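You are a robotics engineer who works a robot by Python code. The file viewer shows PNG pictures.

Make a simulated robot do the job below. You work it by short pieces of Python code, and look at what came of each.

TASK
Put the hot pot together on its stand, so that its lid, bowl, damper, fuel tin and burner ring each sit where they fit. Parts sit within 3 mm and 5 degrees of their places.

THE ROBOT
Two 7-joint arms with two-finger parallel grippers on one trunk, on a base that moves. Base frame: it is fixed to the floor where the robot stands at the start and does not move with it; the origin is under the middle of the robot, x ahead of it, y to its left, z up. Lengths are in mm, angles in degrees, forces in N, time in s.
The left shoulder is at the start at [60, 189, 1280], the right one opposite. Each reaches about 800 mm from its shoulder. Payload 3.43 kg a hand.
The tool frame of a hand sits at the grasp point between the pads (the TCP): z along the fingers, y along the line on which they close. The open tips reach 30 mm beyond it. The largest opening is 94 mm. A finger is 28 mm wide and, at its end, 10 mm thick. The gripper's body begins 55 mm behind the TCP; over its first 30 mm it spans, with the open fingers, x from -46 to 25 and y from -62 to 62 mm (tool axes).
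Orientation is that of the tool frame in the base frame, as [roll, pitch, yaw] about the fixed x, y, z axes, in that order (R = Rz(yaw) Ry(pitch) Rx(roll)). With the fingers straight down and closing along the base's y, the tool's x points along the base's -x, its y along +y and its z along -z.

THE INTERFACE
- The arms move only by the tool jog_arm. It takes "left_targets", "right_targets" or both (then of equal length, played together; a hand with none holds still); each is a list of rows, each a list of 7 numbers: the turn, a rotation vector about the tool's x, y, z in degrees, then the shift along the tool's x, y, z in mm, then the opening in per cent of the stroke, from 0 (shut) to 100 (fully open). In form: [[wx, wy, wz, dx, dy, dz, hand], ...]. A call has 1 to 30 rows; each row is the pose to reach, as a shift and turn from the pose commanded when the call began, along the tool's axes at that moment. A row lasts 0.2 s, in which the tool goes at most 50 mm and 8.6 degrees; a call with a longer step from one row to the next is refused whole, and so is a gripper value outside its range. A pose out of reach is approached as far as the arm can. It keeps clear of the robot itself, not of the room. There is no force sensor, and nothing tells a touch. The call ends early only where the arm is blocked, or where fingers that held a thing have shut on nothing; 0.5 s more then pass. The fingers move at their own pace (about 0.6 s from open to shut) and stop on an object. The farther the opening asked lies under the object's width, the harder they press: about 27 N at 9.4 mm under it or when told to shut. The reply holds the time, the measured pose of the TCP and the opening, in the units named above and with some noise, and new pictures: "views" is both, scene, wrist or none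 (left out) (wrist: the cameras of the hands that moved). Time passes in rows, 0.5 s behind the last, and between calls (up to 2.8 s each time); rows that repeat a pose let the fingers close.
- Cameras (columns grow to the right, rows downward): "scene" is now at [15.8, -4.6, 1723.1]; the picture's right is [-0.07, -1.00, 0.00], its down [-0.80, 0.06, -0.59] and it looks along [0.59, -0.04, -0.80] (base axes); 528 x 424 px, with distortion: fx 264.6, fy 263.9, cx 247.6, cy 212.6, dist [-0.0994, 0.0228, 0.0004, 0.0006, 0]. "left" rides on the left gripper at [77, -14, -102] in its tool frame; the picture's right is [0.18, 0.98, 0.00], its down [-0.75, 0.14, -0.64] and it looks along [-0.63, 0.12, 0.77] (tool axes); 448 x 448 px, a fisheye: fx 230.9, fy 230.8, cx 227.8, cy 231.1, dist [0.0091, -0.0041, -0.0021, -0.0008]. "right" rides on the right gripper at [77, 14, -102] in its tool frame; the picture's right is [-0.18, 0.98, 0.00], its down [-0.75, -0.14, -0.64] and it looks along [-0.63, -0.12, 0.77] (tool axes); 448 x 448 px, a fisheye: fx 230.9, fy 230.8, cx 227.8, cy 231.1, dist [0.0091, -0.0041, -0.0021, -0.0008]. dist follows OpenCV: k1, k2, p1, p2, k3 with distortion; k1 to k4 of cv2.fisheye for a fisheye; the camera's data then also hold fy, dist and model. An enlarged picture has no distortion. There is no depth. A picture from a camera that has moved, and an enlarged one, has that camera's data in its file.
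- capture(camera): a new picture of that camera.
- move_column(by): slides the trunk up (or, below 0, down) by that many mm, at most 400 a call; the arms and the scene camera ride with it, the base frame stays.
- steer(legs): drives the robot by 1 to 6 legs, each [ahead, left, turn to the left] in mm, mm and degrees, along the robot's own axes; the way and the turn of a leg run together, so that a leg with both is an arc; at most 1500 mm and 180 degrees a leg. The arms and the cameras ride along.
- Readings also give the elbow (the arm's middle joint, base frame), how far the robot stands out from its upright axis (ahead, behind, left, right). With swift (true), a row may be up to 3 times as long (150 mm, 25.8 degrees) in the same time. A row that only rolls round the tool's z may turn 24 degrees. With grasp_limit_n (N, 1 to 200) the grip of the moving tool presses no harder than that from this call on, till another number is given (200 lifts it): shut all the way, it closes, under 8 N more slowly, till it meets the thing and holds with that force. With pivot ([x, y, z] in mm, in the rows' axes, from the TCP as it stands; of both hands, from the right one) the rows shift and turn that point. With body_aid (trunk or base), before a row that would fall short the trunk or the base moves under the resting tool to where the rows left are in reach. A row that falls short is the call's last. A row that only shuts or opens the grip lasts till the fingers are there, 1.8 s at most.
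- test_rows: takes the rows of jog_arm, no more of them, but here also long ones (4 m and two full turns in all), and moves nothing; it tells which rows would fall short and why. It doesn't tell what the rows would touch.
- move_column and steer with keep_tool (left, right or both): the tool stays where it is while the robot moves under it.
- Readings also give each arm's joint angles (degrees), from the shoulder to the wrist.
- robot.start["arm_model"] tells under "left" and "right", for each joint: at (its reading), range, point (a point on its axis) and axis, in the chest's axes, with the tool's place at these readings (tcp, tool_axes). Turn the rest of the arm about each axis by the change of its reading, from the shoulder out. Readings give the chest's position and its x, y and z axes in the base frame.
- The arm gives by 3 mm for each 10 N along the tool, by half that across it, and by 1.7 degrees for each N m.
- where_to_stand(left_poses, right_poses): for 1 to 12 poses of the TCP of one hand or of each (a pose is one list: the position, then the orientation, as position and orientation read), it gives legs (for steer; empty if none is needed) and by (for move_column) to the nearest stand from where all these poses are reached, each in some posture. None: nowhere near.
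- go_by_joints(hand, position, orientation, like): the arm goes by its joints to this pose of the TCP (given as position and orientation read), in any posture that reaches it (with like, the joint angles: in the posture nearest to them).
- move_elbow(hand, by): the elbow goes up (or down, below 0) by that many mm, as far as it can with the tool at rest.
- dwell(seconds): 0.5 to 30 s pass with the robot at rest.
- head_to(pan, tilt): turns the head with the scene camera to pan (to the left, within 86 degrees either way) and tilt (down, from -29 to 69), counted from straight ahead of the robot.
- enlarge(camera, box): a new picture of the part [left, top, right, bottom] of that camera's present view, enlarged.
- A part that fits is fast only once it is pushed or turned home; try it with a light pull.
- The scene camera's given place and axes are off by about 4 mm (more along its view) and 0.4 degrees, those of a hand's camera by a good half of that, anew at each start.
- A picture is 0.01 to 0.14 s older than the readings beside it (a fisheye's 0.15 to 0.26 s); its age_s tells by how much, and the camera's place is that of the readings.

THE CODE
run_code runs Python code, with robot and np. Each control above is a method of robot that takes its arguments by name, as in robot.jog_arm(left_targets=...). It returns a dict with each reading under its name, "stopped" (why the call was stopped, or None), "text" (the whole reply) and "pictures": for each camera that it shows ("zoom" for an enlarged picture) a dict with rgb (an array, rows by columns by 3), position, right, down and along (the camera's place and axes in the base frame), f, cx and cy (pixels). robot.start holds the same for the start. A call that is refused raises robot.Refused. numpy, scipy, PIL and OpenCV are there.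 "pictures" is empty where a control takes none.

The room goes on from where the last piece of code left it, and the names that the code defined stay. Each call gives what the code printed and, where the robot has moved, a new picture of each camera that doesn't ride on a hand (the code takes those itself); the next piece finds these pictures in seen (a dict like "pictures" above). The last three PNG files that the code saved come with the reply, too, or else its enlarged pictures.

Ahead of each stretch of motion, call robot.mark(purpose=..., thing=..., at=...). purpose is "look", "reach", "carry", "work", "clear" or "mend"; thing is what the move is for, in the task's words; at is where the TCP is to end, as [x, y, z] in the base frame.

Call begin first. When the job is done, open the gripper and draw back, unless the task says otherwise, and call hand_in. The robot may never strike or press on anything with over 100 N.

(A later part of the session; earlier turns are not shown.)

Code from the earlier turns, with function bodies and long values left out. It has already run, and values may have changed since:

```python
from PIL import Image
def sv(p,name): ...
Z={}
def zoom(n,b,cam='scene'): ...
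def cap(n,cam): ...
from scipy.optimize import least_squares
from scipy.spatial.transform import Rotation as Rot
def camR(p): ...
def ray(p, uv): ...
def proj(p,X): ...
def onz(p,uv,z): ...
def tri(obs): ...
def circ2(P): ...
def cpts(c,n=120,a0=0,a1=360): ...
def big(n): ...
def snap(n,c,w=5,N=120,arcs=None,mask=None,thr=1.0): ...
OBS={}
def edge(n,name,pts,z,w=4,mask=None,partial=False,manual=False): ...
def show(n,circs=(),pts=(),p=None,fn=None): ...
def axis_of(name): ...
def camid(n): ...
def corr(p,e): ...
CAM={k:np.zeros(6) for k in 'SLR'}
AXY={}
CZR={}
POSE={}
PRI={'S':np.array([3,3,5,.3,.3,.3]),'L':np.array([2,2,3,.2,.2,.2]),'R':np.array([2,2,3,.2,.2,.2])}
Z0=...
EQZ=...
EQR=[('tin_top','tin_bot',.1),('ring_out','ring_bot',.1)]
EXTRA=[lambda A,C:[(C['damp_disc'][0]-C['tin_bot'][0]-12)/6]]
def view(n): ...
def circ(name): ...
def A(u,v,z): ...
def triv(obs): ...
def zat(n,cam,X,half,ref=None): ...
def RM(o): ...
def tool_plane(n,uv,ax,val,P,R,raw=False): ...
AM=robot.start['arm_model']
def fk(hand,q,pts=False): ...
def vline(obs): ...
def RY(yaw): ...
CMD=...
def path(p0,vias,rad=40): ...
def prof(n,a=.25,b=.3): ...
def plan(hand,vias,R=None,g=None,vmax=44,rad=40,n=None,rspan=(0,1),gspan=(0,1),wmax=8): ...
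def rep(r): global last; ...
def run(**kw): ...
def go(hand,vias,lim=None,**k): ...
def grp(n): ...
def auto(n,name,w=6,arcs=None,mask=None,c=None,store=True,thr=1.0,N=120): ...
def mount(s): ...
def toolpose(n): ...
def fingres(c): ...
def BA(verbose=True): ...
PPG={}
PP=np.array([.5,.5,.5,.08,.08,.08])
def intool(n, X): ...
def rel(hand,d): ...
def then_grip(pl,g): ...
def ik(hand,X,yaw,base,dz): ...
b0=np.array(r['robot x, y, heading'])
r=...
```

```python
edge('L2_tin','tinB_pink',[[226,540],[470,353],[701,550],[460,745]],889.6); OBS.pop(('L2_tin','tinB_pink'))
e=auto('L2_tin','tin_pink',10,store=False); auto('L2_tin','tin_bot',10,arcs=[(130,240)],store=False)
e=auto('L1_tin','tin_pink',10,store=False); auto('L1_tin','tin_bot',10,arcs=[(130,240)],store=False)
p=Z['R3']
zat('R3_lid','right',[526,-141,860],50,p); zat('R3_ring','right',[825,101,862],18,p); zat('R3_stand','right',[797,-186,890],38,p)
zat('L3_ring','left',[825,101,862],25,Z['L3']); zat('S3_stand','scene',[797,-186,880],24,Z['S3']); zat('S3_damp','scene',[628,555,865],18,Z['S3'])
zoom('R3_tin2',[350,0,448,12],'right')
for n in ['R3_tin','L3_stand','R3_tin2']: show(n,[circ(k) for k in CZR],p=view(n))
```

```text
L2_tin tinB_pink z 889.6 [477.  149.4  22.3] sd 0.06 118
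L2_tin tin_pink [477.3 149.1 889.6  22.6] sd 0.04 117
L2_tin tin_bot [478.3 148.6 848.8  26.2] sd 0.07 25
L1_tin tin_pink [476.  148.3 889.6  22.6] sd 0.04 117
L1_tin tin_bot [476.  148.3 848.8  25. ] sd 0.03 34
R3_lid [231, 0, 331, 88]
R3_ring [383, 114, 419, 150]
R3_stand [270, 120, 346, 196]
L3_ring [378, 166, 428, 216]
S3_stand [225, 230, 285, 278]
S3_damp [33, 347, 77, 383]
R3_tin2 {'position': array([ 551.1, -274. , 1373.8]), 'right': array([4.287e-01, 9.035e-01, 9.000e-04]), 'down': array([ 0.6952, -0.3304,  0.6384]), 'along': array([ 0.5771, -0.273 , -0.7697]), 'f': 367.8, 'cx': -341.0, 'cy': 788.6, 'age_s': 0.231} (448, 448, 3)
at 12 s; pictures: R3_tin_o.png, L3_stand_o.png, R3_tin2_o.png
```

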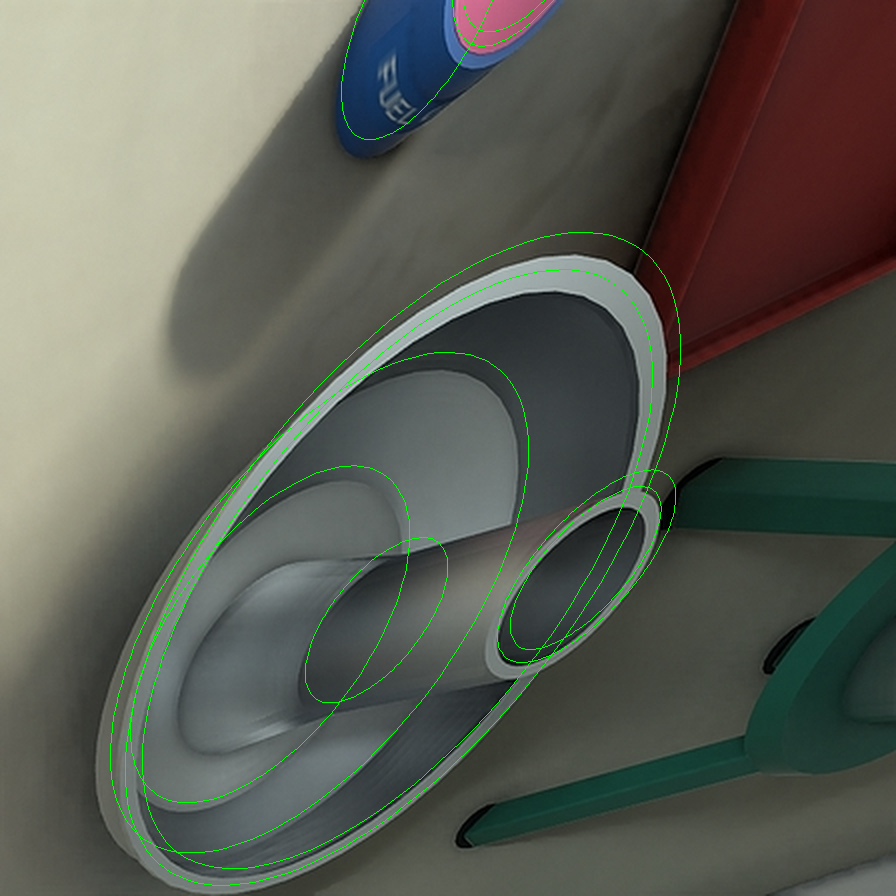

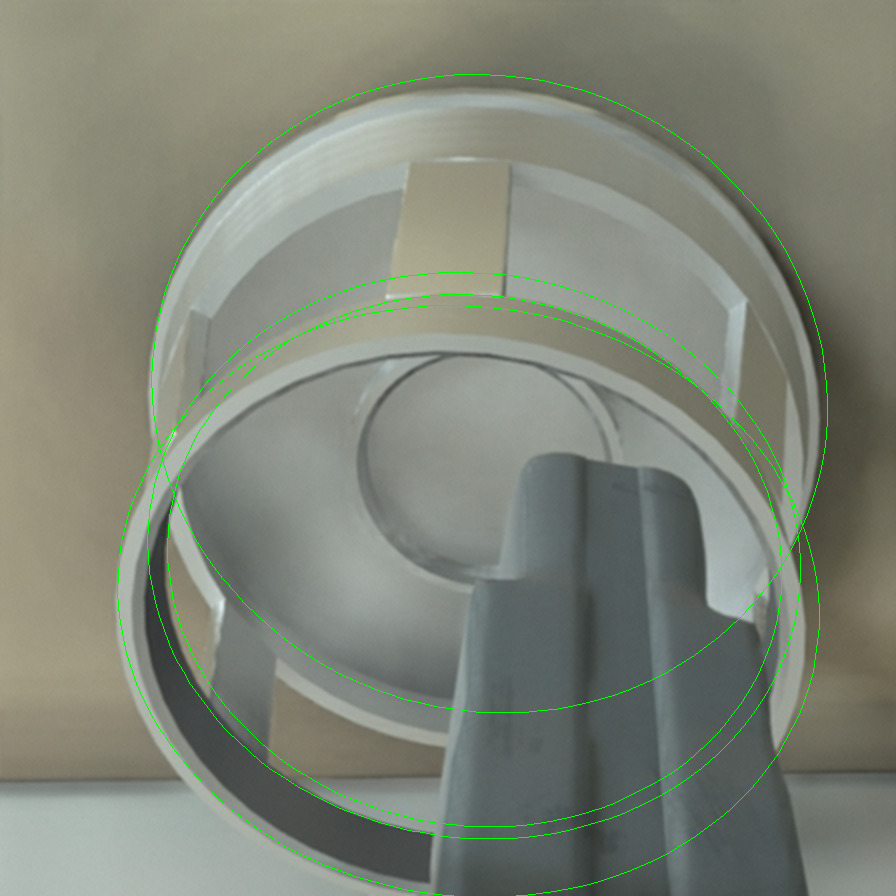

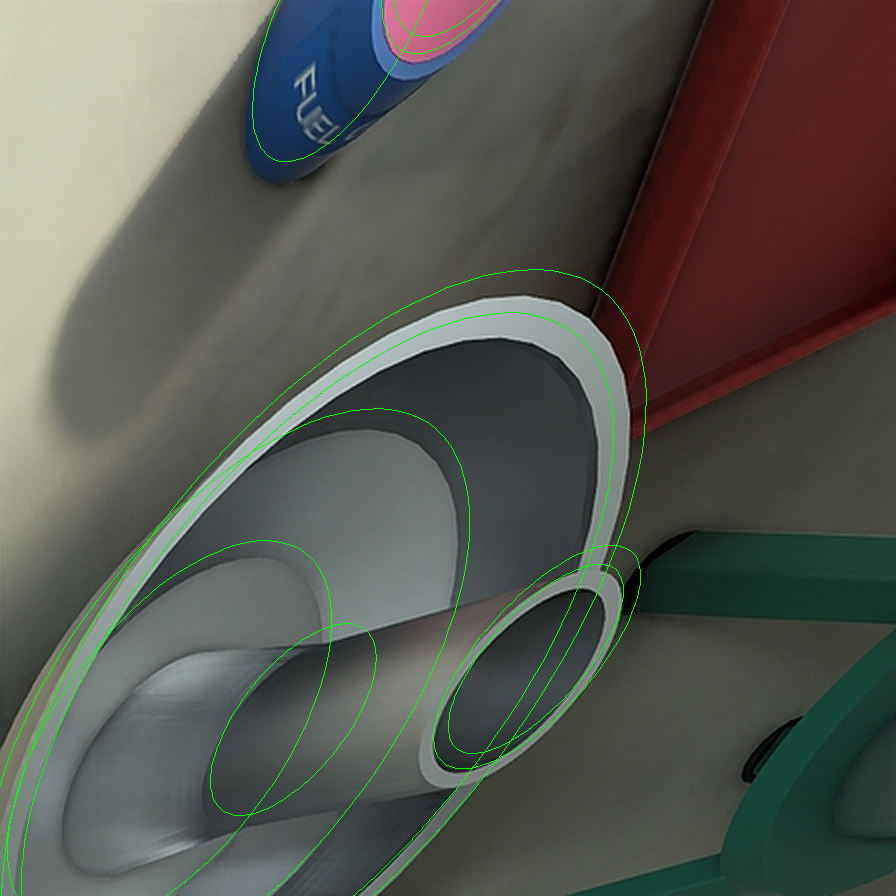

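```python
def sheet(ns,fn,over=True):
    ims=[]
    for n in ns:
        if over: show(n,[circ(k) for k in CZR if axis_of(k) not in GONE],p=view(n),fn='/tmp/t.png'); ims.append(Image.open('/tmp/t.png').copy())
        else: ims.append(big(n))
    W=sum(i.width for i in ims); im=Image.new('RGB',(W,896)); x=0
    for i in ims: im.paste(i,(x,0)); x+=i.width
    im.save(fn)
GONE=set()
sheet(['R3_lid','R3_ring'],'s1.png'); sheet(['L3_ring','R3_stand'],'s2.png'); sheet(['S3_stand','S3_damp'],'s3.png')
```

```text
at 12 s; pictures: s1.png, s2.png, t.png
```

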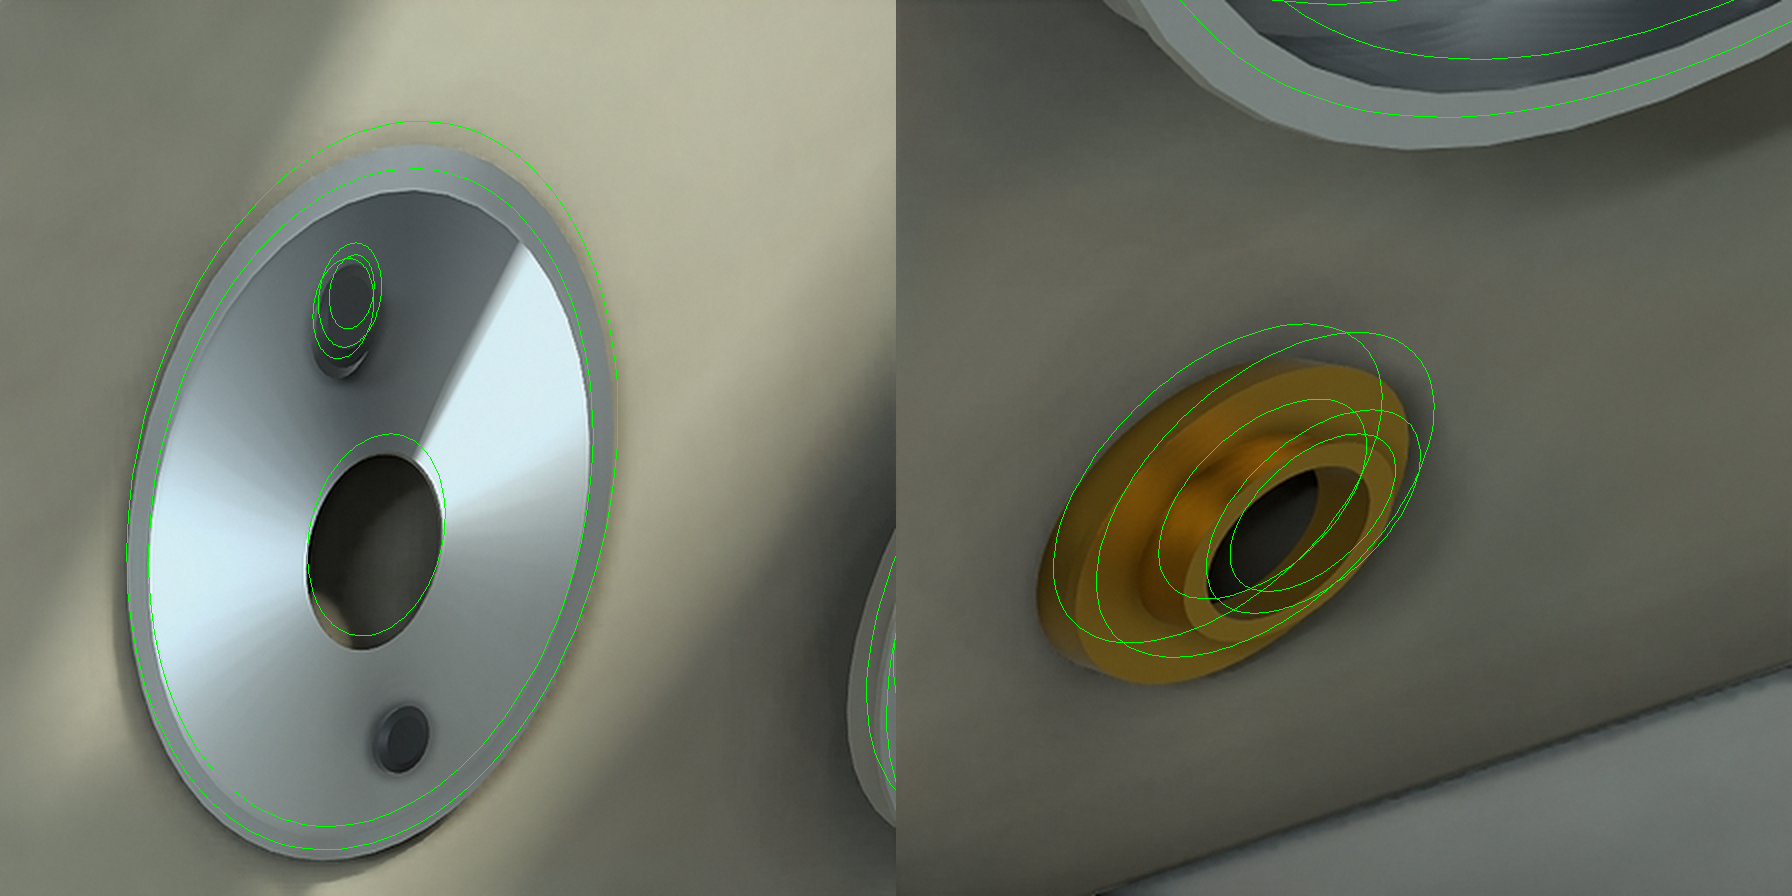

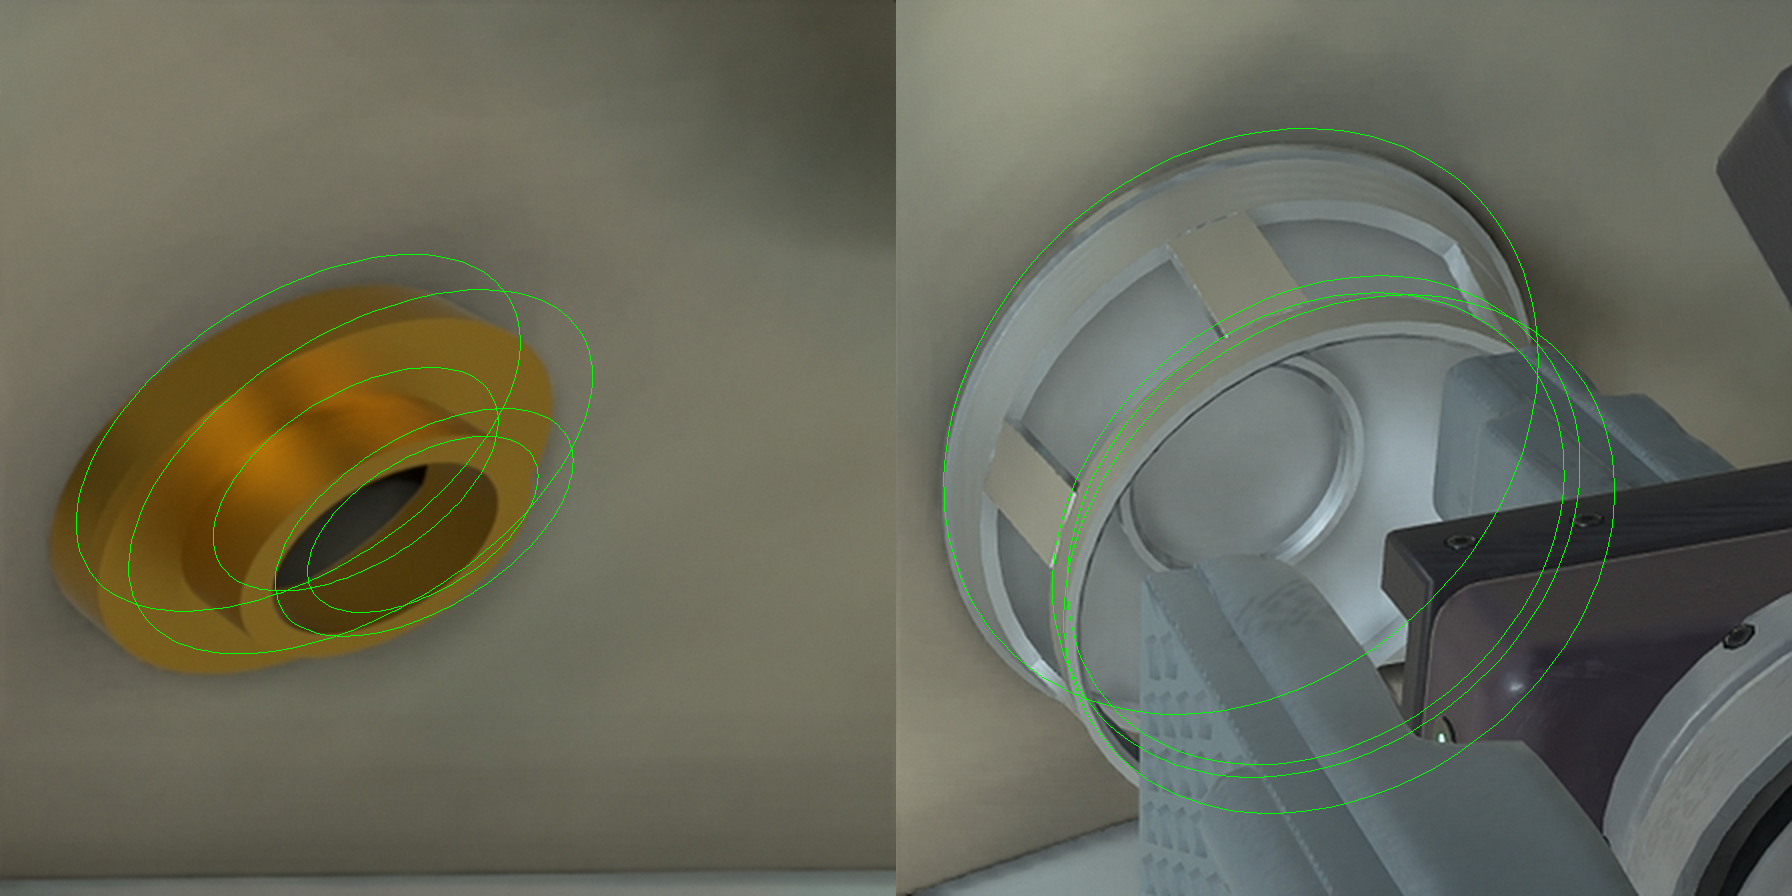

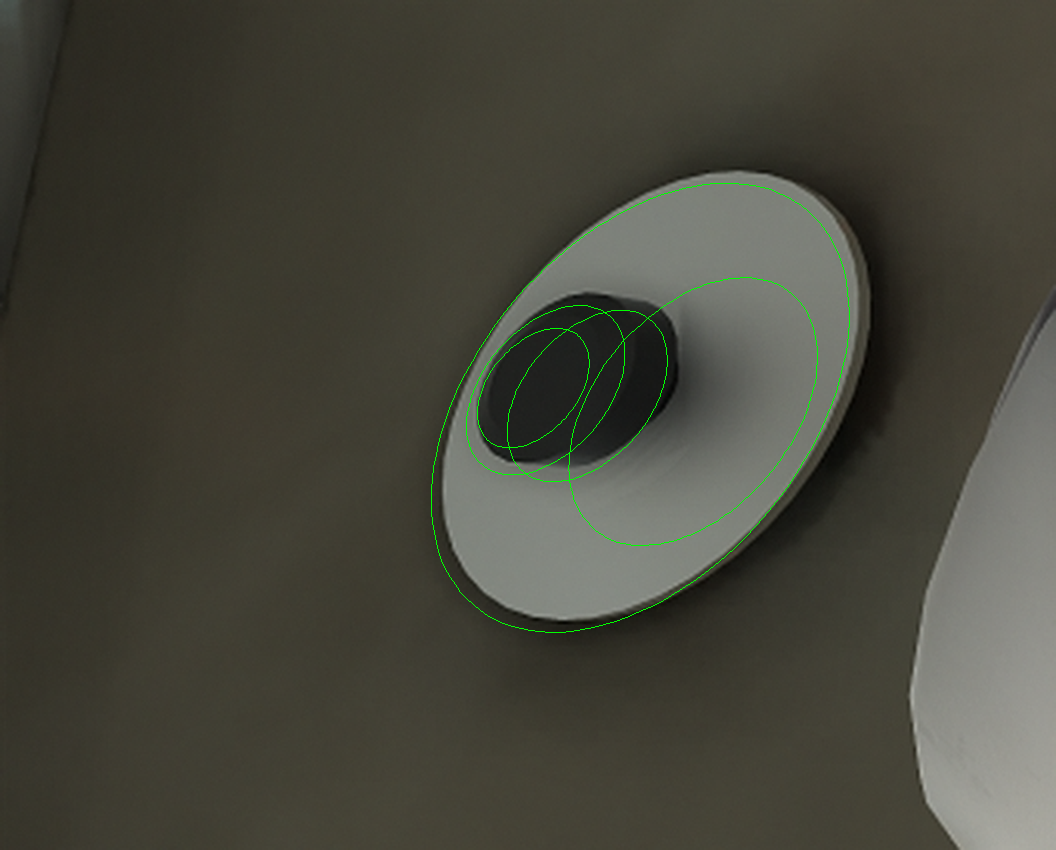

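```python
import re
STN={0:np.zeros(3),1:np.array([-4.,1.5,0])}; STB=[(3,1)]
def stn(n):
    k=int(grp(n)[1:]); s=0
    for a,b in STB:
        if k>=a: s=b
    return s
PIV=np.array([700.,0,0])
def sapply(p,s):
    R=Rot.from_euler('z',s[2],degrees=True).as_matrix(); q=dict(p); q['position']=R@(p['position']-PIV)+PIV+[s[0],s[1],0]
    for k in('right','down','along'): q[k]=R@p[k]
    return q
def toread(X,k):
    s=STN[k]; R=Rot.from_euler('z',s[2],degrees=True).as_matrix(); return R.T@(np.array(X,float)-PIV-[s[0],s[1],0])+PIV
def view(n): return sapply(corr(Z[n],CAM[camid(n)]+POSE.get(grp(n),np.zeros(6))),STN[stn(n)])
def BA(verbose=True):
    names=sorted({k[1] for k in OBS}); axes=sorted({axis_of(k) for k in names}); gs=sorted({grp(k[0]) for k in OBS}); ss=[k for k in STN if k]
    for (n,name),e in OBS.items():
        if name not in CZR:
            c,_=circ2(onz(view(n),e,Z0[name])); CZR[name]=np.array([Z0[name],c[2]]); AXY.setdefault(axis_of(name),c[:2])
    D={k:ray(Z[k[0]],e[::max(1,len(e)//16)])@np.linalg.inv(camR(Z[k[0]])) for k,e in OBS.items()}
    rp={grp(k[0]):k[0] for k in OBS}; gi=np.concatenate([[gs.index(grp(k[0]))]*len(d) for k,d in D.items()]); ni=np.concatenate([[names.index(k[1])]*len(d) for k,d in D.items()])
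    ai=np.concatenate([[axes.index(axis_of(k[1]))]*len(d) for k,d in D.items()]); ww=np.concatenate([[np.sqrt(min(1,8/len(d)))]*len(d) for d in D.values()]); DD=np.concatenate(list(D.values())); ki=np.concatenate([[i]*len(d) for i,d in enumerate(D.values())])
    gst={g:stn(rp[g]) for g in gs}
    x0=np.concatenate([CAM[k] for k in 'SLR']+[POSE.get(g,np.zeros(6)) for g in gs]+[AXY[a] for a in axes]+[CZR[n] for n in names]+[STN[k] for k in ss])
    def un(x):
        c={k:x[6*i:6*i+6] for i,k in enumerate('SLR')}; o=18
        G={g:x[o+6*i:o+6*i+6] for i,g in enumerate(gs)}; o+=6*len(gs)
        A={a:x[o+2*i:o+2*i+2] for i,a in enumerate(axes)}; o+=2*len(axes)
        C={a:x[o+2*i:o+2*i+2] for i,a in enumerate(names)}; o+=2*len(names)
        T={k:x[o+3*i:o+3*i+3] for i,k in enumerate(ss)}; T[0]=np.zeros(3); return c,G,A,C,T
    cache={}
    def res(x,rep=False):
        c,G,A,C,T=un(x); R=[c[k]/PRI[k] for k in 'SLR']+[G[g]/PPG.get(g,PP) for g in gs]+[T[k]/[8,8,1] for k in ss]; O=[];M=[]
        for g in gs:
            key=(g,(c[g[0]]+G[g]).tobytes(),T[gst[g]].tobytes())
            if key not in cache: q=sapply(corr(Z[rp[g]],c[g[0]]+G[g]),T[gst[g]]); cache[key]=(q['position'],camR(q))
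            O.append(cache[key][0]); M.append(cache[key][1])
        o=np.array(O)[gi]; d=np.einsum('ni,nij->nj',DD,np.array(M)[gi]); zr=np.array([C[n] for n in names])[ni]
        t=(zr[:,0]-o[:,2])/d[:,2]; P=o[:,:2]+d[:,:2]*t[:,None]-np.array([A[a] for a in axes])[ai]
        rr=np.linalg.norm(P,axis=1); e=P/rr[:,None]; v=(rr-zr[:,1])*np.abs(d[:,2])/np.hypot(d[:,2],(d[:,:2]*e).sum(1))
        if rep:
            for i,k in enumerate(D):
                m=np.sqrt(np.mean(v[ki==i]**2))
                if m>.3: print('  res',k,m.round(2))
        R.append(v/(.1+np.clip(t,100,1200)*.00015)*ww)
        R.append([(C[a][0]-C[b][0])/s for a,b,s in EQZ if a in C and b in C]); R.append([(C[a][1]-C[b][1])/s for a,b,s in EQR if a in C and b in C])
        key=x[:18].tobytes()
        if key not in cache: cache[key]=fingres(c).ravel()/.8
        R.append(cache[key]); R.append((x-x0)/30)
        for f in EXTRA: R.append(f(A,C))
        return np.concatenate(R)
    s=least_squares(res,x0,loss='soft_l1',f_scale=2,max_nfev=40); c,G,A,C,T=un(s.x); sd=un(np.sqrt(np.diag(np.linalg.pinv(s.jac.T@s.jac))))
    CAM.update(c);POSE.update(G);AXY.update(A);CZR.update(C);STN.update(T); res(s.x,True); print('cost',round(s.cost,1),{k:v.round(2).tolist() for k,v in T.items()})
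    for k in 'SLR': print(k,c[k].round(2),sd[0][k].round(2))
    print({g:G[g].round(2).tolist() for g in sorted(gs,key=lambda g:int(g[1:]))[-6:]})
    for a in axes:
        if verbose is True or a in verbose: print(a,A[a].round(1),sd[2][a].round(1),' | '.join('%s z%.1f r%.1f'%(n,C[n][0],C[n][1]) for n in names if axis_of(n)==a))
edge('R3_tin','chim_in',[[497,645],[520,590],[570,535],[625,507],[645,535],[600,605],[520,667]],997)
edge('R3_tin','bowl_in',[[136,780],[170,650],[250,510],[400,355],[550,291],[635,360],[230,878],[400,795]],915,mask=lambda u,v:not(u>480 and 480<v<700))
edge('R3_tin','bowl_out',[[570,254],[650,300],[667,400],[450,298],[350,372],[400,812],[480,740]],915,mask=lambda u,v:u>330 and not(u>480 and 480<v<700))
edge('R3_tin2','tinB_pink',[[385,5],[386,40],[410,62],[450,48],[490,12]],889.6,partial=True)
edge('R3_tin2','tinB_top',[[373,10],[374,55],[402,79],[450,60],[500,10]],889.4,partial=True)
edge('R3_tin2','tinB_bot',[[270,20],[250,90],[247,140],[262,175],[285,183]],849,partial=True)
edge('R3_lid','lid_cone',[[149,580],[410,190],[589,450],[330,836],[250,310],[520,690]],855.4)
edge('R3_lid','lid_out',[[127,580],[420,144],[614,430],[325,860],[240,280],[520,735]],855.4,mask=lambda u,v:v>400)
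edge('R3_lid','kn2_top',[[385,738],[409,713],[425,735],[402,761]],885.7,w=3)
edge('R3_ring','ring_in',[[312,585],[350,515],[435,465],[474,500],[440,570],[350,620]],874.6)
edge('R3_ring','ring_out',[[181,610],[250,683],[400,620],[512,440],[440,365],[290,440]],861.5,mask=lambda u,v:(v>640 and u<380) or(u>420 and v<480))
edge('L3_ring','ring_in',[[272,595],[330,515],[450,462],[499,500],[440,585],[325,636]],874.6)
edge('L3_ring','ring_out',[[97,590],[200,674],[290,660],[553,400],[440,319],[250,392]],861.5,mask=lambda u,v:(v>640 and u<290) or(u>300 and v<430))
edge('S3_damp','damp_disc',[[443,490],[565,620],[780,490],[858,300],[735,171],[530,280]],861.3)
edge('L3_stand','stand_top_out',[[116,610],[200,420],[450,333],[700,420],[804,640],[780,755],[200,790],[350,885]],931.5,mask=lambda u,v:not(420<u<775 and v>700))
edge('L3_stand','stand_band_o',[[200,402],[280,335],[380,300],[510,298],[620,330],[720,405]],915,partial=True,mask=lambda u,v:not(380<u<510))
edge('L3_stand','stand_band_i',[[170,520],[166,580],[185,660],[210,703],[275,770],[350,812],[425,831]],915,partial=True,mask=lambda u,v:not(205<u<275))
edge('L3_stand','stand_seat_o',[[352,470],[365,400],[375,535],[420,575],[465,590],[600,395],[622,450]],860,manual=True)
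edge('R3_stand','stand_seat_o',[[410,358],[450,385],[467,435],[450,500],[405,555],[224,520],[245,568]],860,manual=True)
edge('stand','stand_seat_o',[[420,460],[450,443],[500,434],[560,448],[602,480],[374,530],[395,578],[450,610]],860,manual=True)
edge('R3_stand','stand_top_out',[[166,640],[200,520],[290,410],[400,342],[510,322],[600,338]],931.5,partial=True)
edge('stand','stand_floor',[[320,392],[380,362],[480,349],[580,364],[660,398]],853,partial=True)
Z0.update(tinB_pink=889.6,tinB_top=889.4,tinB_bot=849,kn2_top=885.7,stand_seat_o=860,stand_floor=853)
for k in('pink','top','bot'): EQZ.append(('tinB_'+k,'tin_'+k,.1)); EQR.append(('tinB_'+k,'tin_'+k,.05))
EQZ.append(('kn2_top','kn1_top',.1)); OBS.pop(('L1_stand','stand_top_out')); OBS.pop(('L1_stand','stand_band_i')); OBS.pop(('stand','stand_top_out'))
BA()
```

```text
R3_tin chim_in z 997 [656.4 116.3  19.7] sd 0.06 115
R3_tin bowl_in z 915 [656.4 116.5  91.7] sd 0.09 97
R3_tin bowl_out z 915 [656.4 116.3  99.3] sd 0.09 51
R3_tin2 tinB_pink z 889.6 [480.7 143.   22.2] sd 0.05 34
R3_tin2 tinB_top z 889.4 [480.5 143.   24.9] sd 0.03 33
R3_tin2 tinB_bot z 849 [480.6 142.9  24.9] sd 0.08 28
R3_lid lid_cone z 855.4 [ 529.3 -145.6   89.4] sd 0.11 84
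R3_lid lid_out z 855.4 [ 529.3 -145.6   98.4] sd 0.12 77
R3_lid kn2_top z 885.7 [ 588.9 -149.2    7.6] sd 0.08 56
R3_ring ring_in z 874.6 [829.1  92.7  13.8] sd 0.03 112
R3_ring ring_out z 861.5 [829.2  92.8  28.9] sd 0.04 49
L3_ring ring_in z 874.6 [827.9  93.3  13.5] sd 0.06 118
L3_ring ring_out z 861.5 [828.1  93.6  28.6] sd 0.04 50
S3_damp damp_disc z 861.3 [629.6 542.2  29.3] sd 0.11 120
L3_stand stand_top_out z 931.5 [ 800.  -188.    57.7] sd 0.09 85
L3_stand stand_band_o z 915 [ 799.6 -188.    57.5] sd 0.06 23
L3_stand stand_band_i z 915 [ 799.7 -188.3   53.4] sd 0.05 26
L3_stand stand_seat_o z 860 [ 799.5 -187.7   29.1] sd 0.26 7
R3_stand stand_seat_o z 860 [ 799.1 -191.8   29.8] sd 0.54 7
stand stand_seat_o z 860 [ 805.3 -201.2   30.1] sd 0.72 8
R3_stand stand_top_out z 931.5 [ 800.2 -190.8   57.8] sd 0.06 38
stand stand_floor z 853 [ 805.2 -200.9   66.9] sd 0.11 27
  res ('ring', 'ring_bot') 0.31
  res ('L3_stand', 'stand_seat_o') 0.42
  res ('R3_stand', 'stand_seat_o') 0.66
  res ('stand', 'stand_seat_o') 0.63
cost 112.7 {1: [-3.59, 1.82, -0.04], 0: [0.0, 0.0, 0.0]}
S [-3.52  2.61  3.91 -0.13 -0.42  0.2 ] [1.   0.93 1.22 0.08 0.09 0.1 ]
L [-1.09  0.1  -1.78 -0.14  0.3   0.12] [0.41 0.39 0.98 0.07 0.07 0.08]
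R [ 0.87  0.72  0.15  0.11  0.28 -0.01] [0.44 0.42 0.91 0.06 0.08 0.08]
{'R0': [0.11, -0.01, 0.61, 0.02, -0.0, 0.01], 'S0': [-0.09, 0.16, 0.0, -0.05, -0.03, -0.01], 'L1': [-0.24, -0.97, -0.19, -0.01, 0.1, 0.02], 'L3': [0.24, 0.61, -0.3, -0.0, -0.04, -0.05], 'R3': [-0.31, 0.07, -0.49, -0.01, 0.02, -0.01], 'S3': [0.01, -0.09, 0.03, 0.04, 0.01, 0.03]}
bowl [652.6 122.8] [0.9 0.6] bowl_floor z858.6 r61.8 | bowl_in z915.5 r92.2 | bowl_knee z880.7 r85.7 | bowl_out z915.4 r99.9 | chim_in z997.3 r19.9 | chim_knee z919.4 r26.0 | chim_out z997.2 r23.5
damp [628.3 555.2] [1.2 1. ] damp_disc z861.3 r29.4 | damp_hi z884.3 r10.9 | damp_lo z874.5 r11.1 | damp_plug z848.4 r17.7 | damp_top z887.2 r7.6
kn1 [ 465.9 -137.4] [0.8 0.5] kn1_hi z883.1 r10.8 | kn1_lo z872.7 r10.8 | kn1_top z885.9 r7.6
kn2 [ 585.5 -144.5] [0.9 0.6] kn2_top z885.9 r7.7
lid [ 525.7 -140.9] [0.8 0.6] lid_cone z855.6 r89.7 | lid_hole z875.1 r26.9 | lid_out z855.7 r98.7
ring [826.9 100.8] [1.2 0.7] ring_bot z848.0 r29.3 | ring_in z873.1 r13.9 | ring_neck z873.1 r18.0 | ring_neckb z860.0 r18.0 | ring_out z860.0 r29.2
stand [ 796.5 -186.1] [1.1 0.8] stand_band_i z915.8 r54.1 | stand_band_o z915.8 r57.8 | stand_base z852.7 r71.9 | stand_floor z852.7 r66.2 | stand_seat_o z860.1 r29.5 | stand_top_out z933.1 r57.8
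tin [476.1 148.2] [0.7 0.5] tin_bot z848.7 r24.9 | tin_pink z889.6 r22.5 | tin_top z889.3 r25.0
tinB [475.7 149.4] [0.8 0.5] tinB_bot z848.6 r24.9 | tinB_pink z889.6 r22.5 | tinB_top z889.2 r25.0
at 12 s; pictures: none, as the robot has not moved
```

```python
zoom('R3_wall',[200,120,240,160],'right')
zoom('L3_wall',[40,160,125,245],'left')
zoom('R3_wall2',[170,170,270,270],'right')
```

```text
R3_wall {'position': array([ 551.1, -274. , 1373.8]), 'right': array([4.287e-01, 9.035e-01, 9.000e-04]), 'down': array([ 0.6952, -0.3304,  0.6384]), 'along': array([ 0.5771, -0.273 , -0.7697]), 'f': 1671.2, 'cx': 285.4, 'cy': 927.5, 'age_s': 0.231} (448, 448, 3)
L3_wall {'position': array([ 674.9, -159.4, 1115.5]), 'right': array([0.0685, 0.9977, 0.0057]), 'down': array([ 0.7685, -0.0564,  0.6373]), 'along': array([ 0.6361, -0.0393, -0.7705]), 'f': 717.6, 'cx': 790.0, 'cy': 345.4, 'age_s': 0.192} (448, 448, 3)
R3_wall2 {'position': array([ 551.1, -274. , 1373.8]), 'right': array([4.287e-01, 9.035e-01, 9.000e-04]), 'down': array([ 0.6952, -0.3304,  0.6384]), 'along': array([ 0.5771, -0.273 , -0.7697]), 'f': 992.8, 'cx': 259.8, 'cy': 275.1, 'age_s': 0.231} (448, 448, 3)
at 12 s; pictures: R3_wall.png, L3_wall.png, R3_wall2.png
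```

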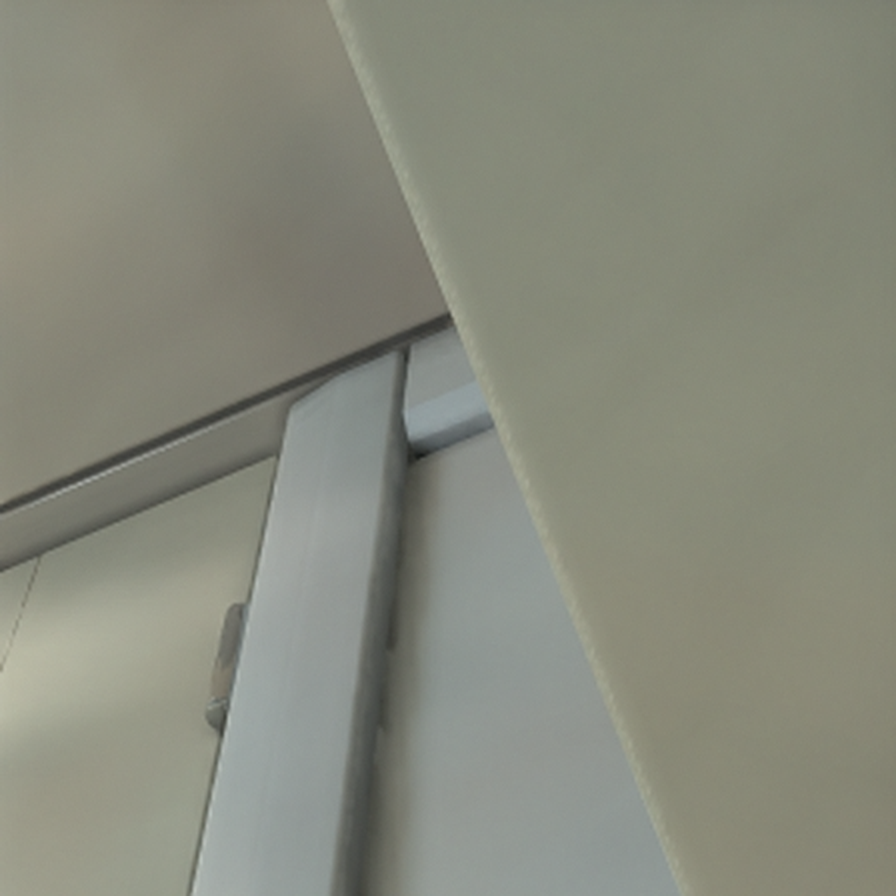

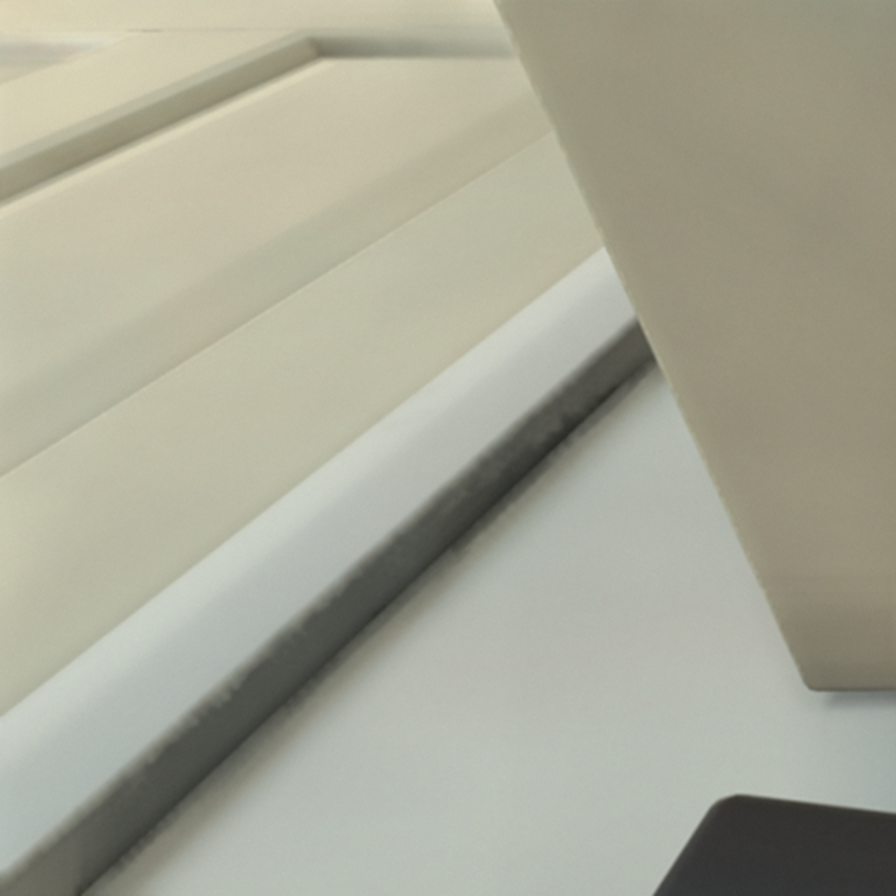

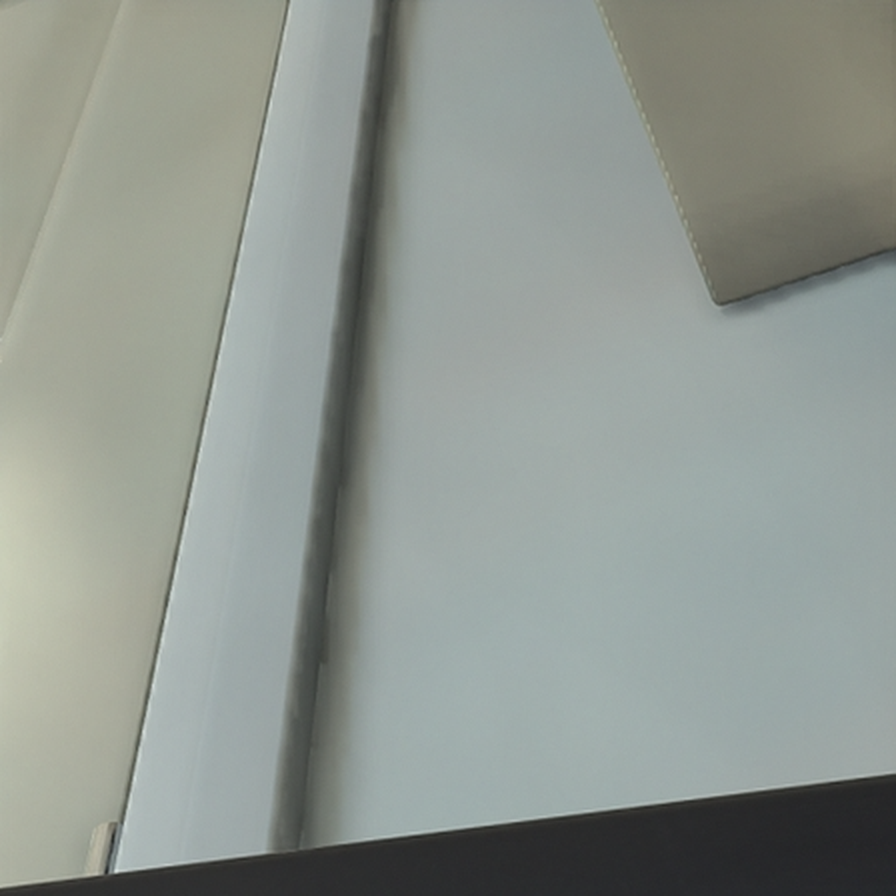

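```python
a=vline([('L3_wall',[[80,893],[370,621],[640,369]]),('R3_wall2',[[297,848],[339,480],[387,30]]),('R_wall',[[522,860],[604,430]])]); print(a)
b=vline([('S_corner',[[141,0],[607,697],[400,388]]),('R_corner',[[650,707],[894,874],[780,797]])]); print(b)
t=np.r_[onz(view('L3_stand'),[[0,780],[420,777],[890,772]],848.7),onz(view('L3_ring'),[[0,877],[890,867]],848.7),onz(view('L3_wall'),[[815,690]],848.7)]; print(t.round(1))
k=np.polyfit(t[:,1],t[:,0],1); print('edge',k,np.degrees(np.arctan(k[0])))
s=AXY['stand']; print('edge dist',(np.polyval(k,s[1])-s[0])*.998,'wall-edge',a[0]-np.polyval(k,a[1]),b[0]-np.polyval(k,b[1]))
print(onz(view('R3_wall'),[[404,349],[450,330],[275,457]],0).round(1))
```

```text
L3_wall -58.12
L3_wall -58.1
L3_wall -58.03
R3_wall2 -33.46
R3_wall2 -33.37
R3_wall2 -33.4
R_wall -23.78
R_wall -23.49
[ 871.97853484 -483.2041322 ]
S_corner 35.26
S_corner 35.21
S_corner 35.24
R_corner 52.07
R_corner 52.01
R_corner 52.0
[944.42889694 654.71506935]
[[ 880.6 -326.1  848.7]
 [ 888.  -215.1  848.7]
 [ 895.7  -90.3  848.7]
 [ 906.3   93.6  848.7]
 [ 916.   253.7  848.7]
 [ 879.2 -355.3  848.7]]
edge [6.06410696e-02 9.00763997e+02] 3.470227783013214
edge dist 92.77584101051471 wall-edge 0.5165537507333511 3.962278316562788
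[[ 863.4 -484.9    0. ]
 [ 864.8 -465.6    0. ]
 [ 877.6 -549.5    0. ]]
at 12 s; pictures: none, as the robot has not moved
```

```python
for h,n in(('left','L3'),('right','R3')):
    P,R=toolpose(n); CMD[h]['p']=(P+np.array(last[h+'_position']))/2; CMD[h]['R']=Rot.from_matrix([R,RM(last[h+'_orientation'])]).mean().as_matrix()
    print(h,P.round(1),CMD[h]['p'].round(1),Rot.from_matrix(CMD[h]['R']).as_euler('xyz',degrees=True).round(2))
a=np.radians(78); T=toread([AXY['stand'][0]+55*np.cos(a),AXY['stand'][1]+55*np.sin(a),949],1); print(T)
robot.mark(purpose='reach',thing='stand',at=T.round().tolist())
r=go('left',[T+[0,0,45],T],R=RY(-12),g=30,rad=25,vmax=25,gspan=(0,.5),rspan=(0,.7))
p=cap('L4','left'); zat('L4_stand','left',[800,-175,905],100,p)
p=robot.capture(camera='right')['pictures']['right']; Z['R4']=p; zat('R4_stand','right',[797,-186,890],38,p)
```

```text
left [ 752.6 -164.2 1013.1] [ 752.9 -163.2 1013.4] [179.77  -0.37 165.54]
right [ 621.6 -307.3 1271.5] [ 621.5 -306.7 1271.5] [179.96  -0.2  165.26]
[ 811.63624025 -134.05740913  949.        ]
6 rows
stopped None t 13.2 chest [350.0, 4.4, 1339.6] [343.6, 4.1, -14.7]
left [810.9, -135.1, 948.5] [-179.8, 0.0, 167.9] 29.9 cmd [ 811.6 -134.1  949. ] q [-26.0, 70.2, 13.9, 67.7, 0.3, 28.0, 28.2]
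right [621.2, -306.8, 1272.6] [180.0, 0.0, 165.3] 94.1 cmd [ 621.5 -306.7 1271.5] q [8.8, -1.8, 16.1, 120.6, 0.0, 45.2, -8.8]
L4 {'position': array([ 732.7, -132.8, 1049.8]), 'right': array([ 0.0278,  0.9996, -0.0032]), 'down': array([ 0.7671, -0.0193,  0.6413]), 'along': array([ 0.6409, -0.0202, -0.7673]), 'f': 230.9, 'cx': 227.8, 'cy': 231.1, 'fy': 230.8, 'dist': array([ 0.0091, -0.0041, -0.0021, -0.0008]), 'model': 'fisheye', 'age_s': 0.18} (448, 448, 3)
L4_stand [70, 73, 270, 273]
R4_stand [270, 120, 346, 196]
at 13 s; pictures: scene, L4.png, L4_stand.png, R4_stand.png
```

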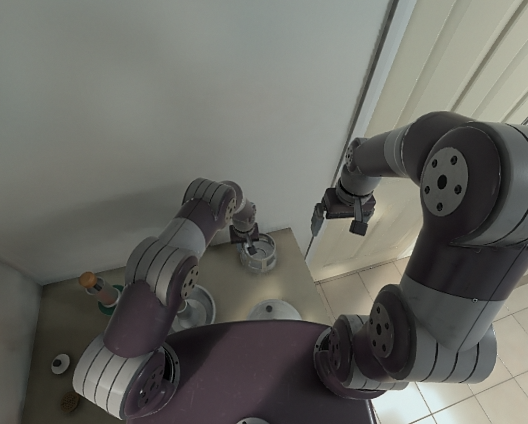

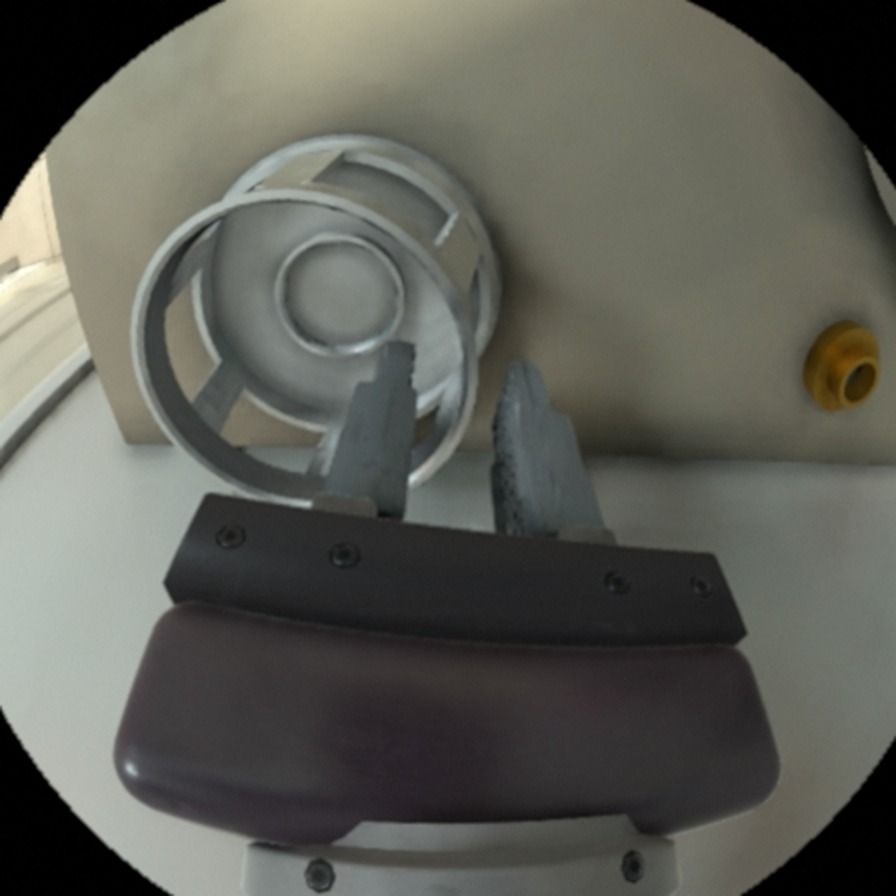

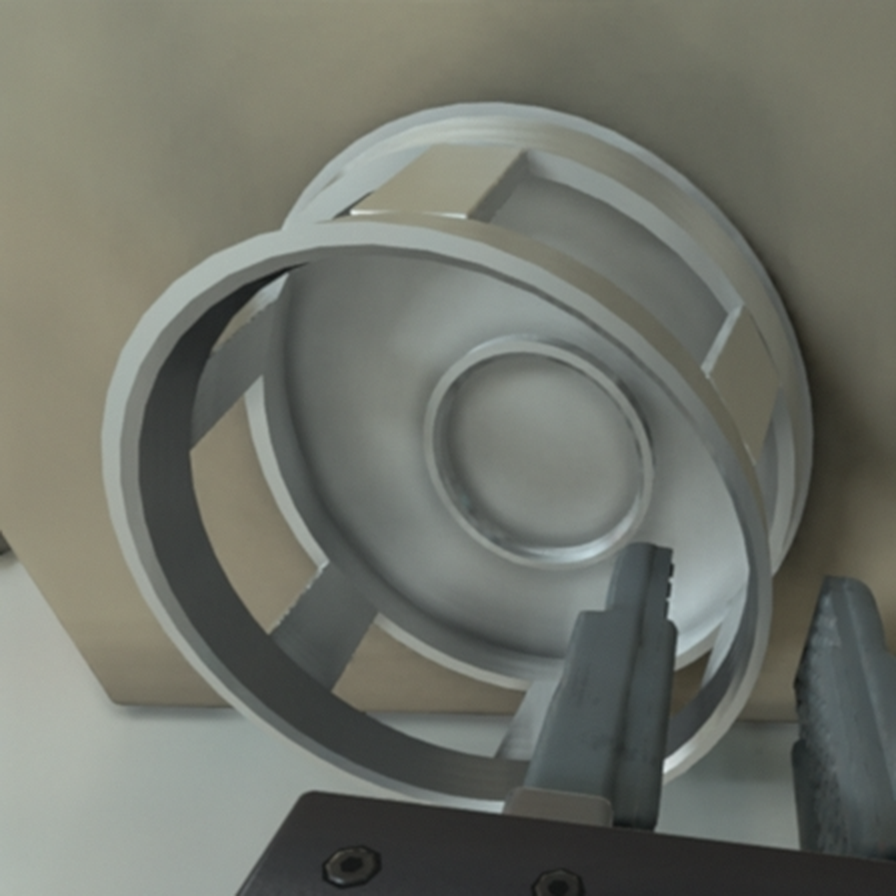

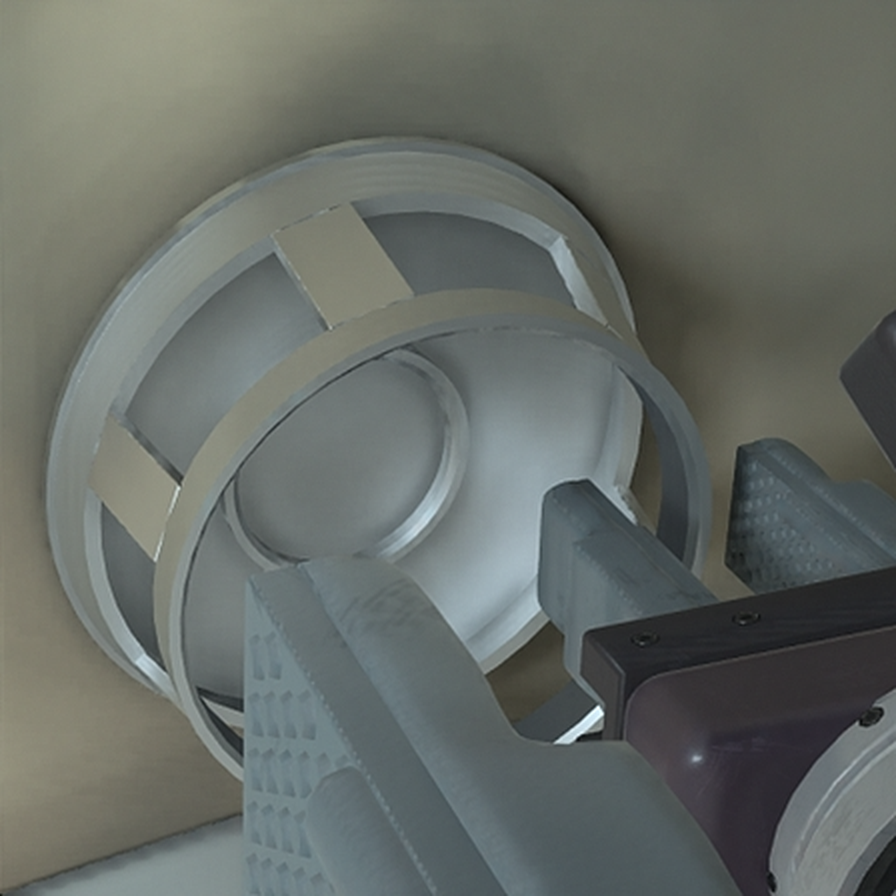

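```python
edge('L4_stand','stand_top_out',[[102,450],[170,280],[350,218],[560,280],[720,440],[772,610],[720,745],[400,796],[200,677]],933,mask=lambda u,v:not(440<u<680 and v>700))
edge('L4_stand','stand_band_i',[[192,460],[205,530],[235,590],[268,632],[340,698],[420,740],[490,756]],916,partial=True,mask=lambda u,v:not(268<u<340))
edge('L4_stand','stand_seat_o',[[424,440],[450,370],[520,336],[600,365],[656,470],[620,548],[555,569],[470,535]],860,w=3)
edge('L4_stand','stand_base',[[300,200],[380,125],[480,102],[620,135],[740,240],[812,420],[800,510]],853,partial=True)
BA(['stand'])
print('stand axis in tool',intool('L4_stand',circ('stand_top_out')[:3]).round(1))
robot.mark(purpose='work',thing='stand',at=(T+[-28,2,0]).round().tolist())
d=np.array([-6,.4,.5]); dt=d@CMD['left']['R']
r=robot.jog_arm(left_targets=[[0,0,0,0,0,0,0],[0,0,0,*(dt*.4),0],[0,0,0,*dt,0]]); CMD['left']['p']=CMD['left']['p']+d; CMD['left']['g']=0; rep(r)
p=robot.capture(camera='right')['pictures']['right']; Z['R5']=p; zat('R5_stand','right',[797,-186,890],38,p)
p=robot.capture(camera='left')['pictures']['left']; Z['L5']=p; zat('L5_stand','left',[800,-175,905],100,p)
def ov(n,ax=None): show(n,[circ(k) for k in CZR if (axis_of(k) in ax if ax else axis_of(k) not in GONE)],p=view(n))
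ov('R5_stand');ov('L5_stand')
```

```text
L4_stand stand_top_out z 933 [ 796.9 -185.7   57.1] sd 0.09 83
L4_stand stand_band_i z 916 [ 797.2 -186.4   52.8] sd 0.05 25
L4_stand stand_seat_o z 860 [ 797.5 -186.6   29.3] sd 0.08 104
L4_stand stand_base z 853 [ 797.2 -186.3   71.3] sd 0.05 42
  res ('L3_stand', 'stand_seat_o') 0.48
  res ('R3_stand', 'stand_seat_o') 0.65
  res ('stand', 'stand_seat_o') 0.63
cost 132.5 {1: [-2.92, 1.66, -0.05], 0: [0.0, 0.0, 0.0]}
S [-3.3   2.52  4.21 -0.15 -0.44  0.17] [0.99 0.92 1.21 0.08 0.09 0.1 ]
L [-1.35  0.29 -1.9  -0.11  0.35  0.11] [0.4  0.38 0.99 0.06 0.07 0.07]
R [ 0.86  0.58 -0.02  0.1   0.31 -0.03] [0.44 0.42 0.91 0.06 0.08 0.08]
{'S0': [-0.09, 0.11, 0.03, -0.03, -0.03, -0.0], 'L1': [-0.16, -1.0, -0.33, -0.01, 0.08, 0.02], 'L3': [0.67, -0.12, -0.83, -0.03, -0.04, -0.07], 'R3': [-0.3, -0.28, -0.75, 0.02, 0.03, -0.02], 'S3': [0.01, -0.05, 0.01, 0.02, 0.0, 0.01], 'L4': [-0.62, 2.06, 0.78, 0.05, 0.03, 0.02]}
stand [ 796.2 -185.8] [1.1 0.8] stand_band_i z916.2 r54.0 | stand_band_o z916.2 r57.7 | stand_base z853.2 r71.9 | stand_floor z853.2 r66.1 | stand_seat_o z860.9 r29.5 | stand_top_out z933.5 r57.8
stand axis in tool [  2.6 -53.2  15.1]
stopped None t 14.5 chest [350.3, 4.2, 1339.6] [343.6, 4.1, -14.7]
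left [805.5, -133.6, 947.9] [179.9, 0.0, 167.7] 5.1 cmd [ 805.6 -133.7  949.5] q [-26.3, 69.1, 14.7, 69.2, -0.1, 26.9, 29.0]
right [621.5, -307.0, 1272.6] [180.0, 0.0, 165.3] 94.1 cmd [ 621.5 -306.7 1271.5] q [8.8, -1.9, 16.1, 120.6, 0.0, 45.2, -8.8]
R5_stand [270, 120, 346, 196]
L5_stand [68, 80, 268, 280]
at 14 s; pictures: scene, L5_stand.png, R5_stand_o.png, L5_stand_o.png
```

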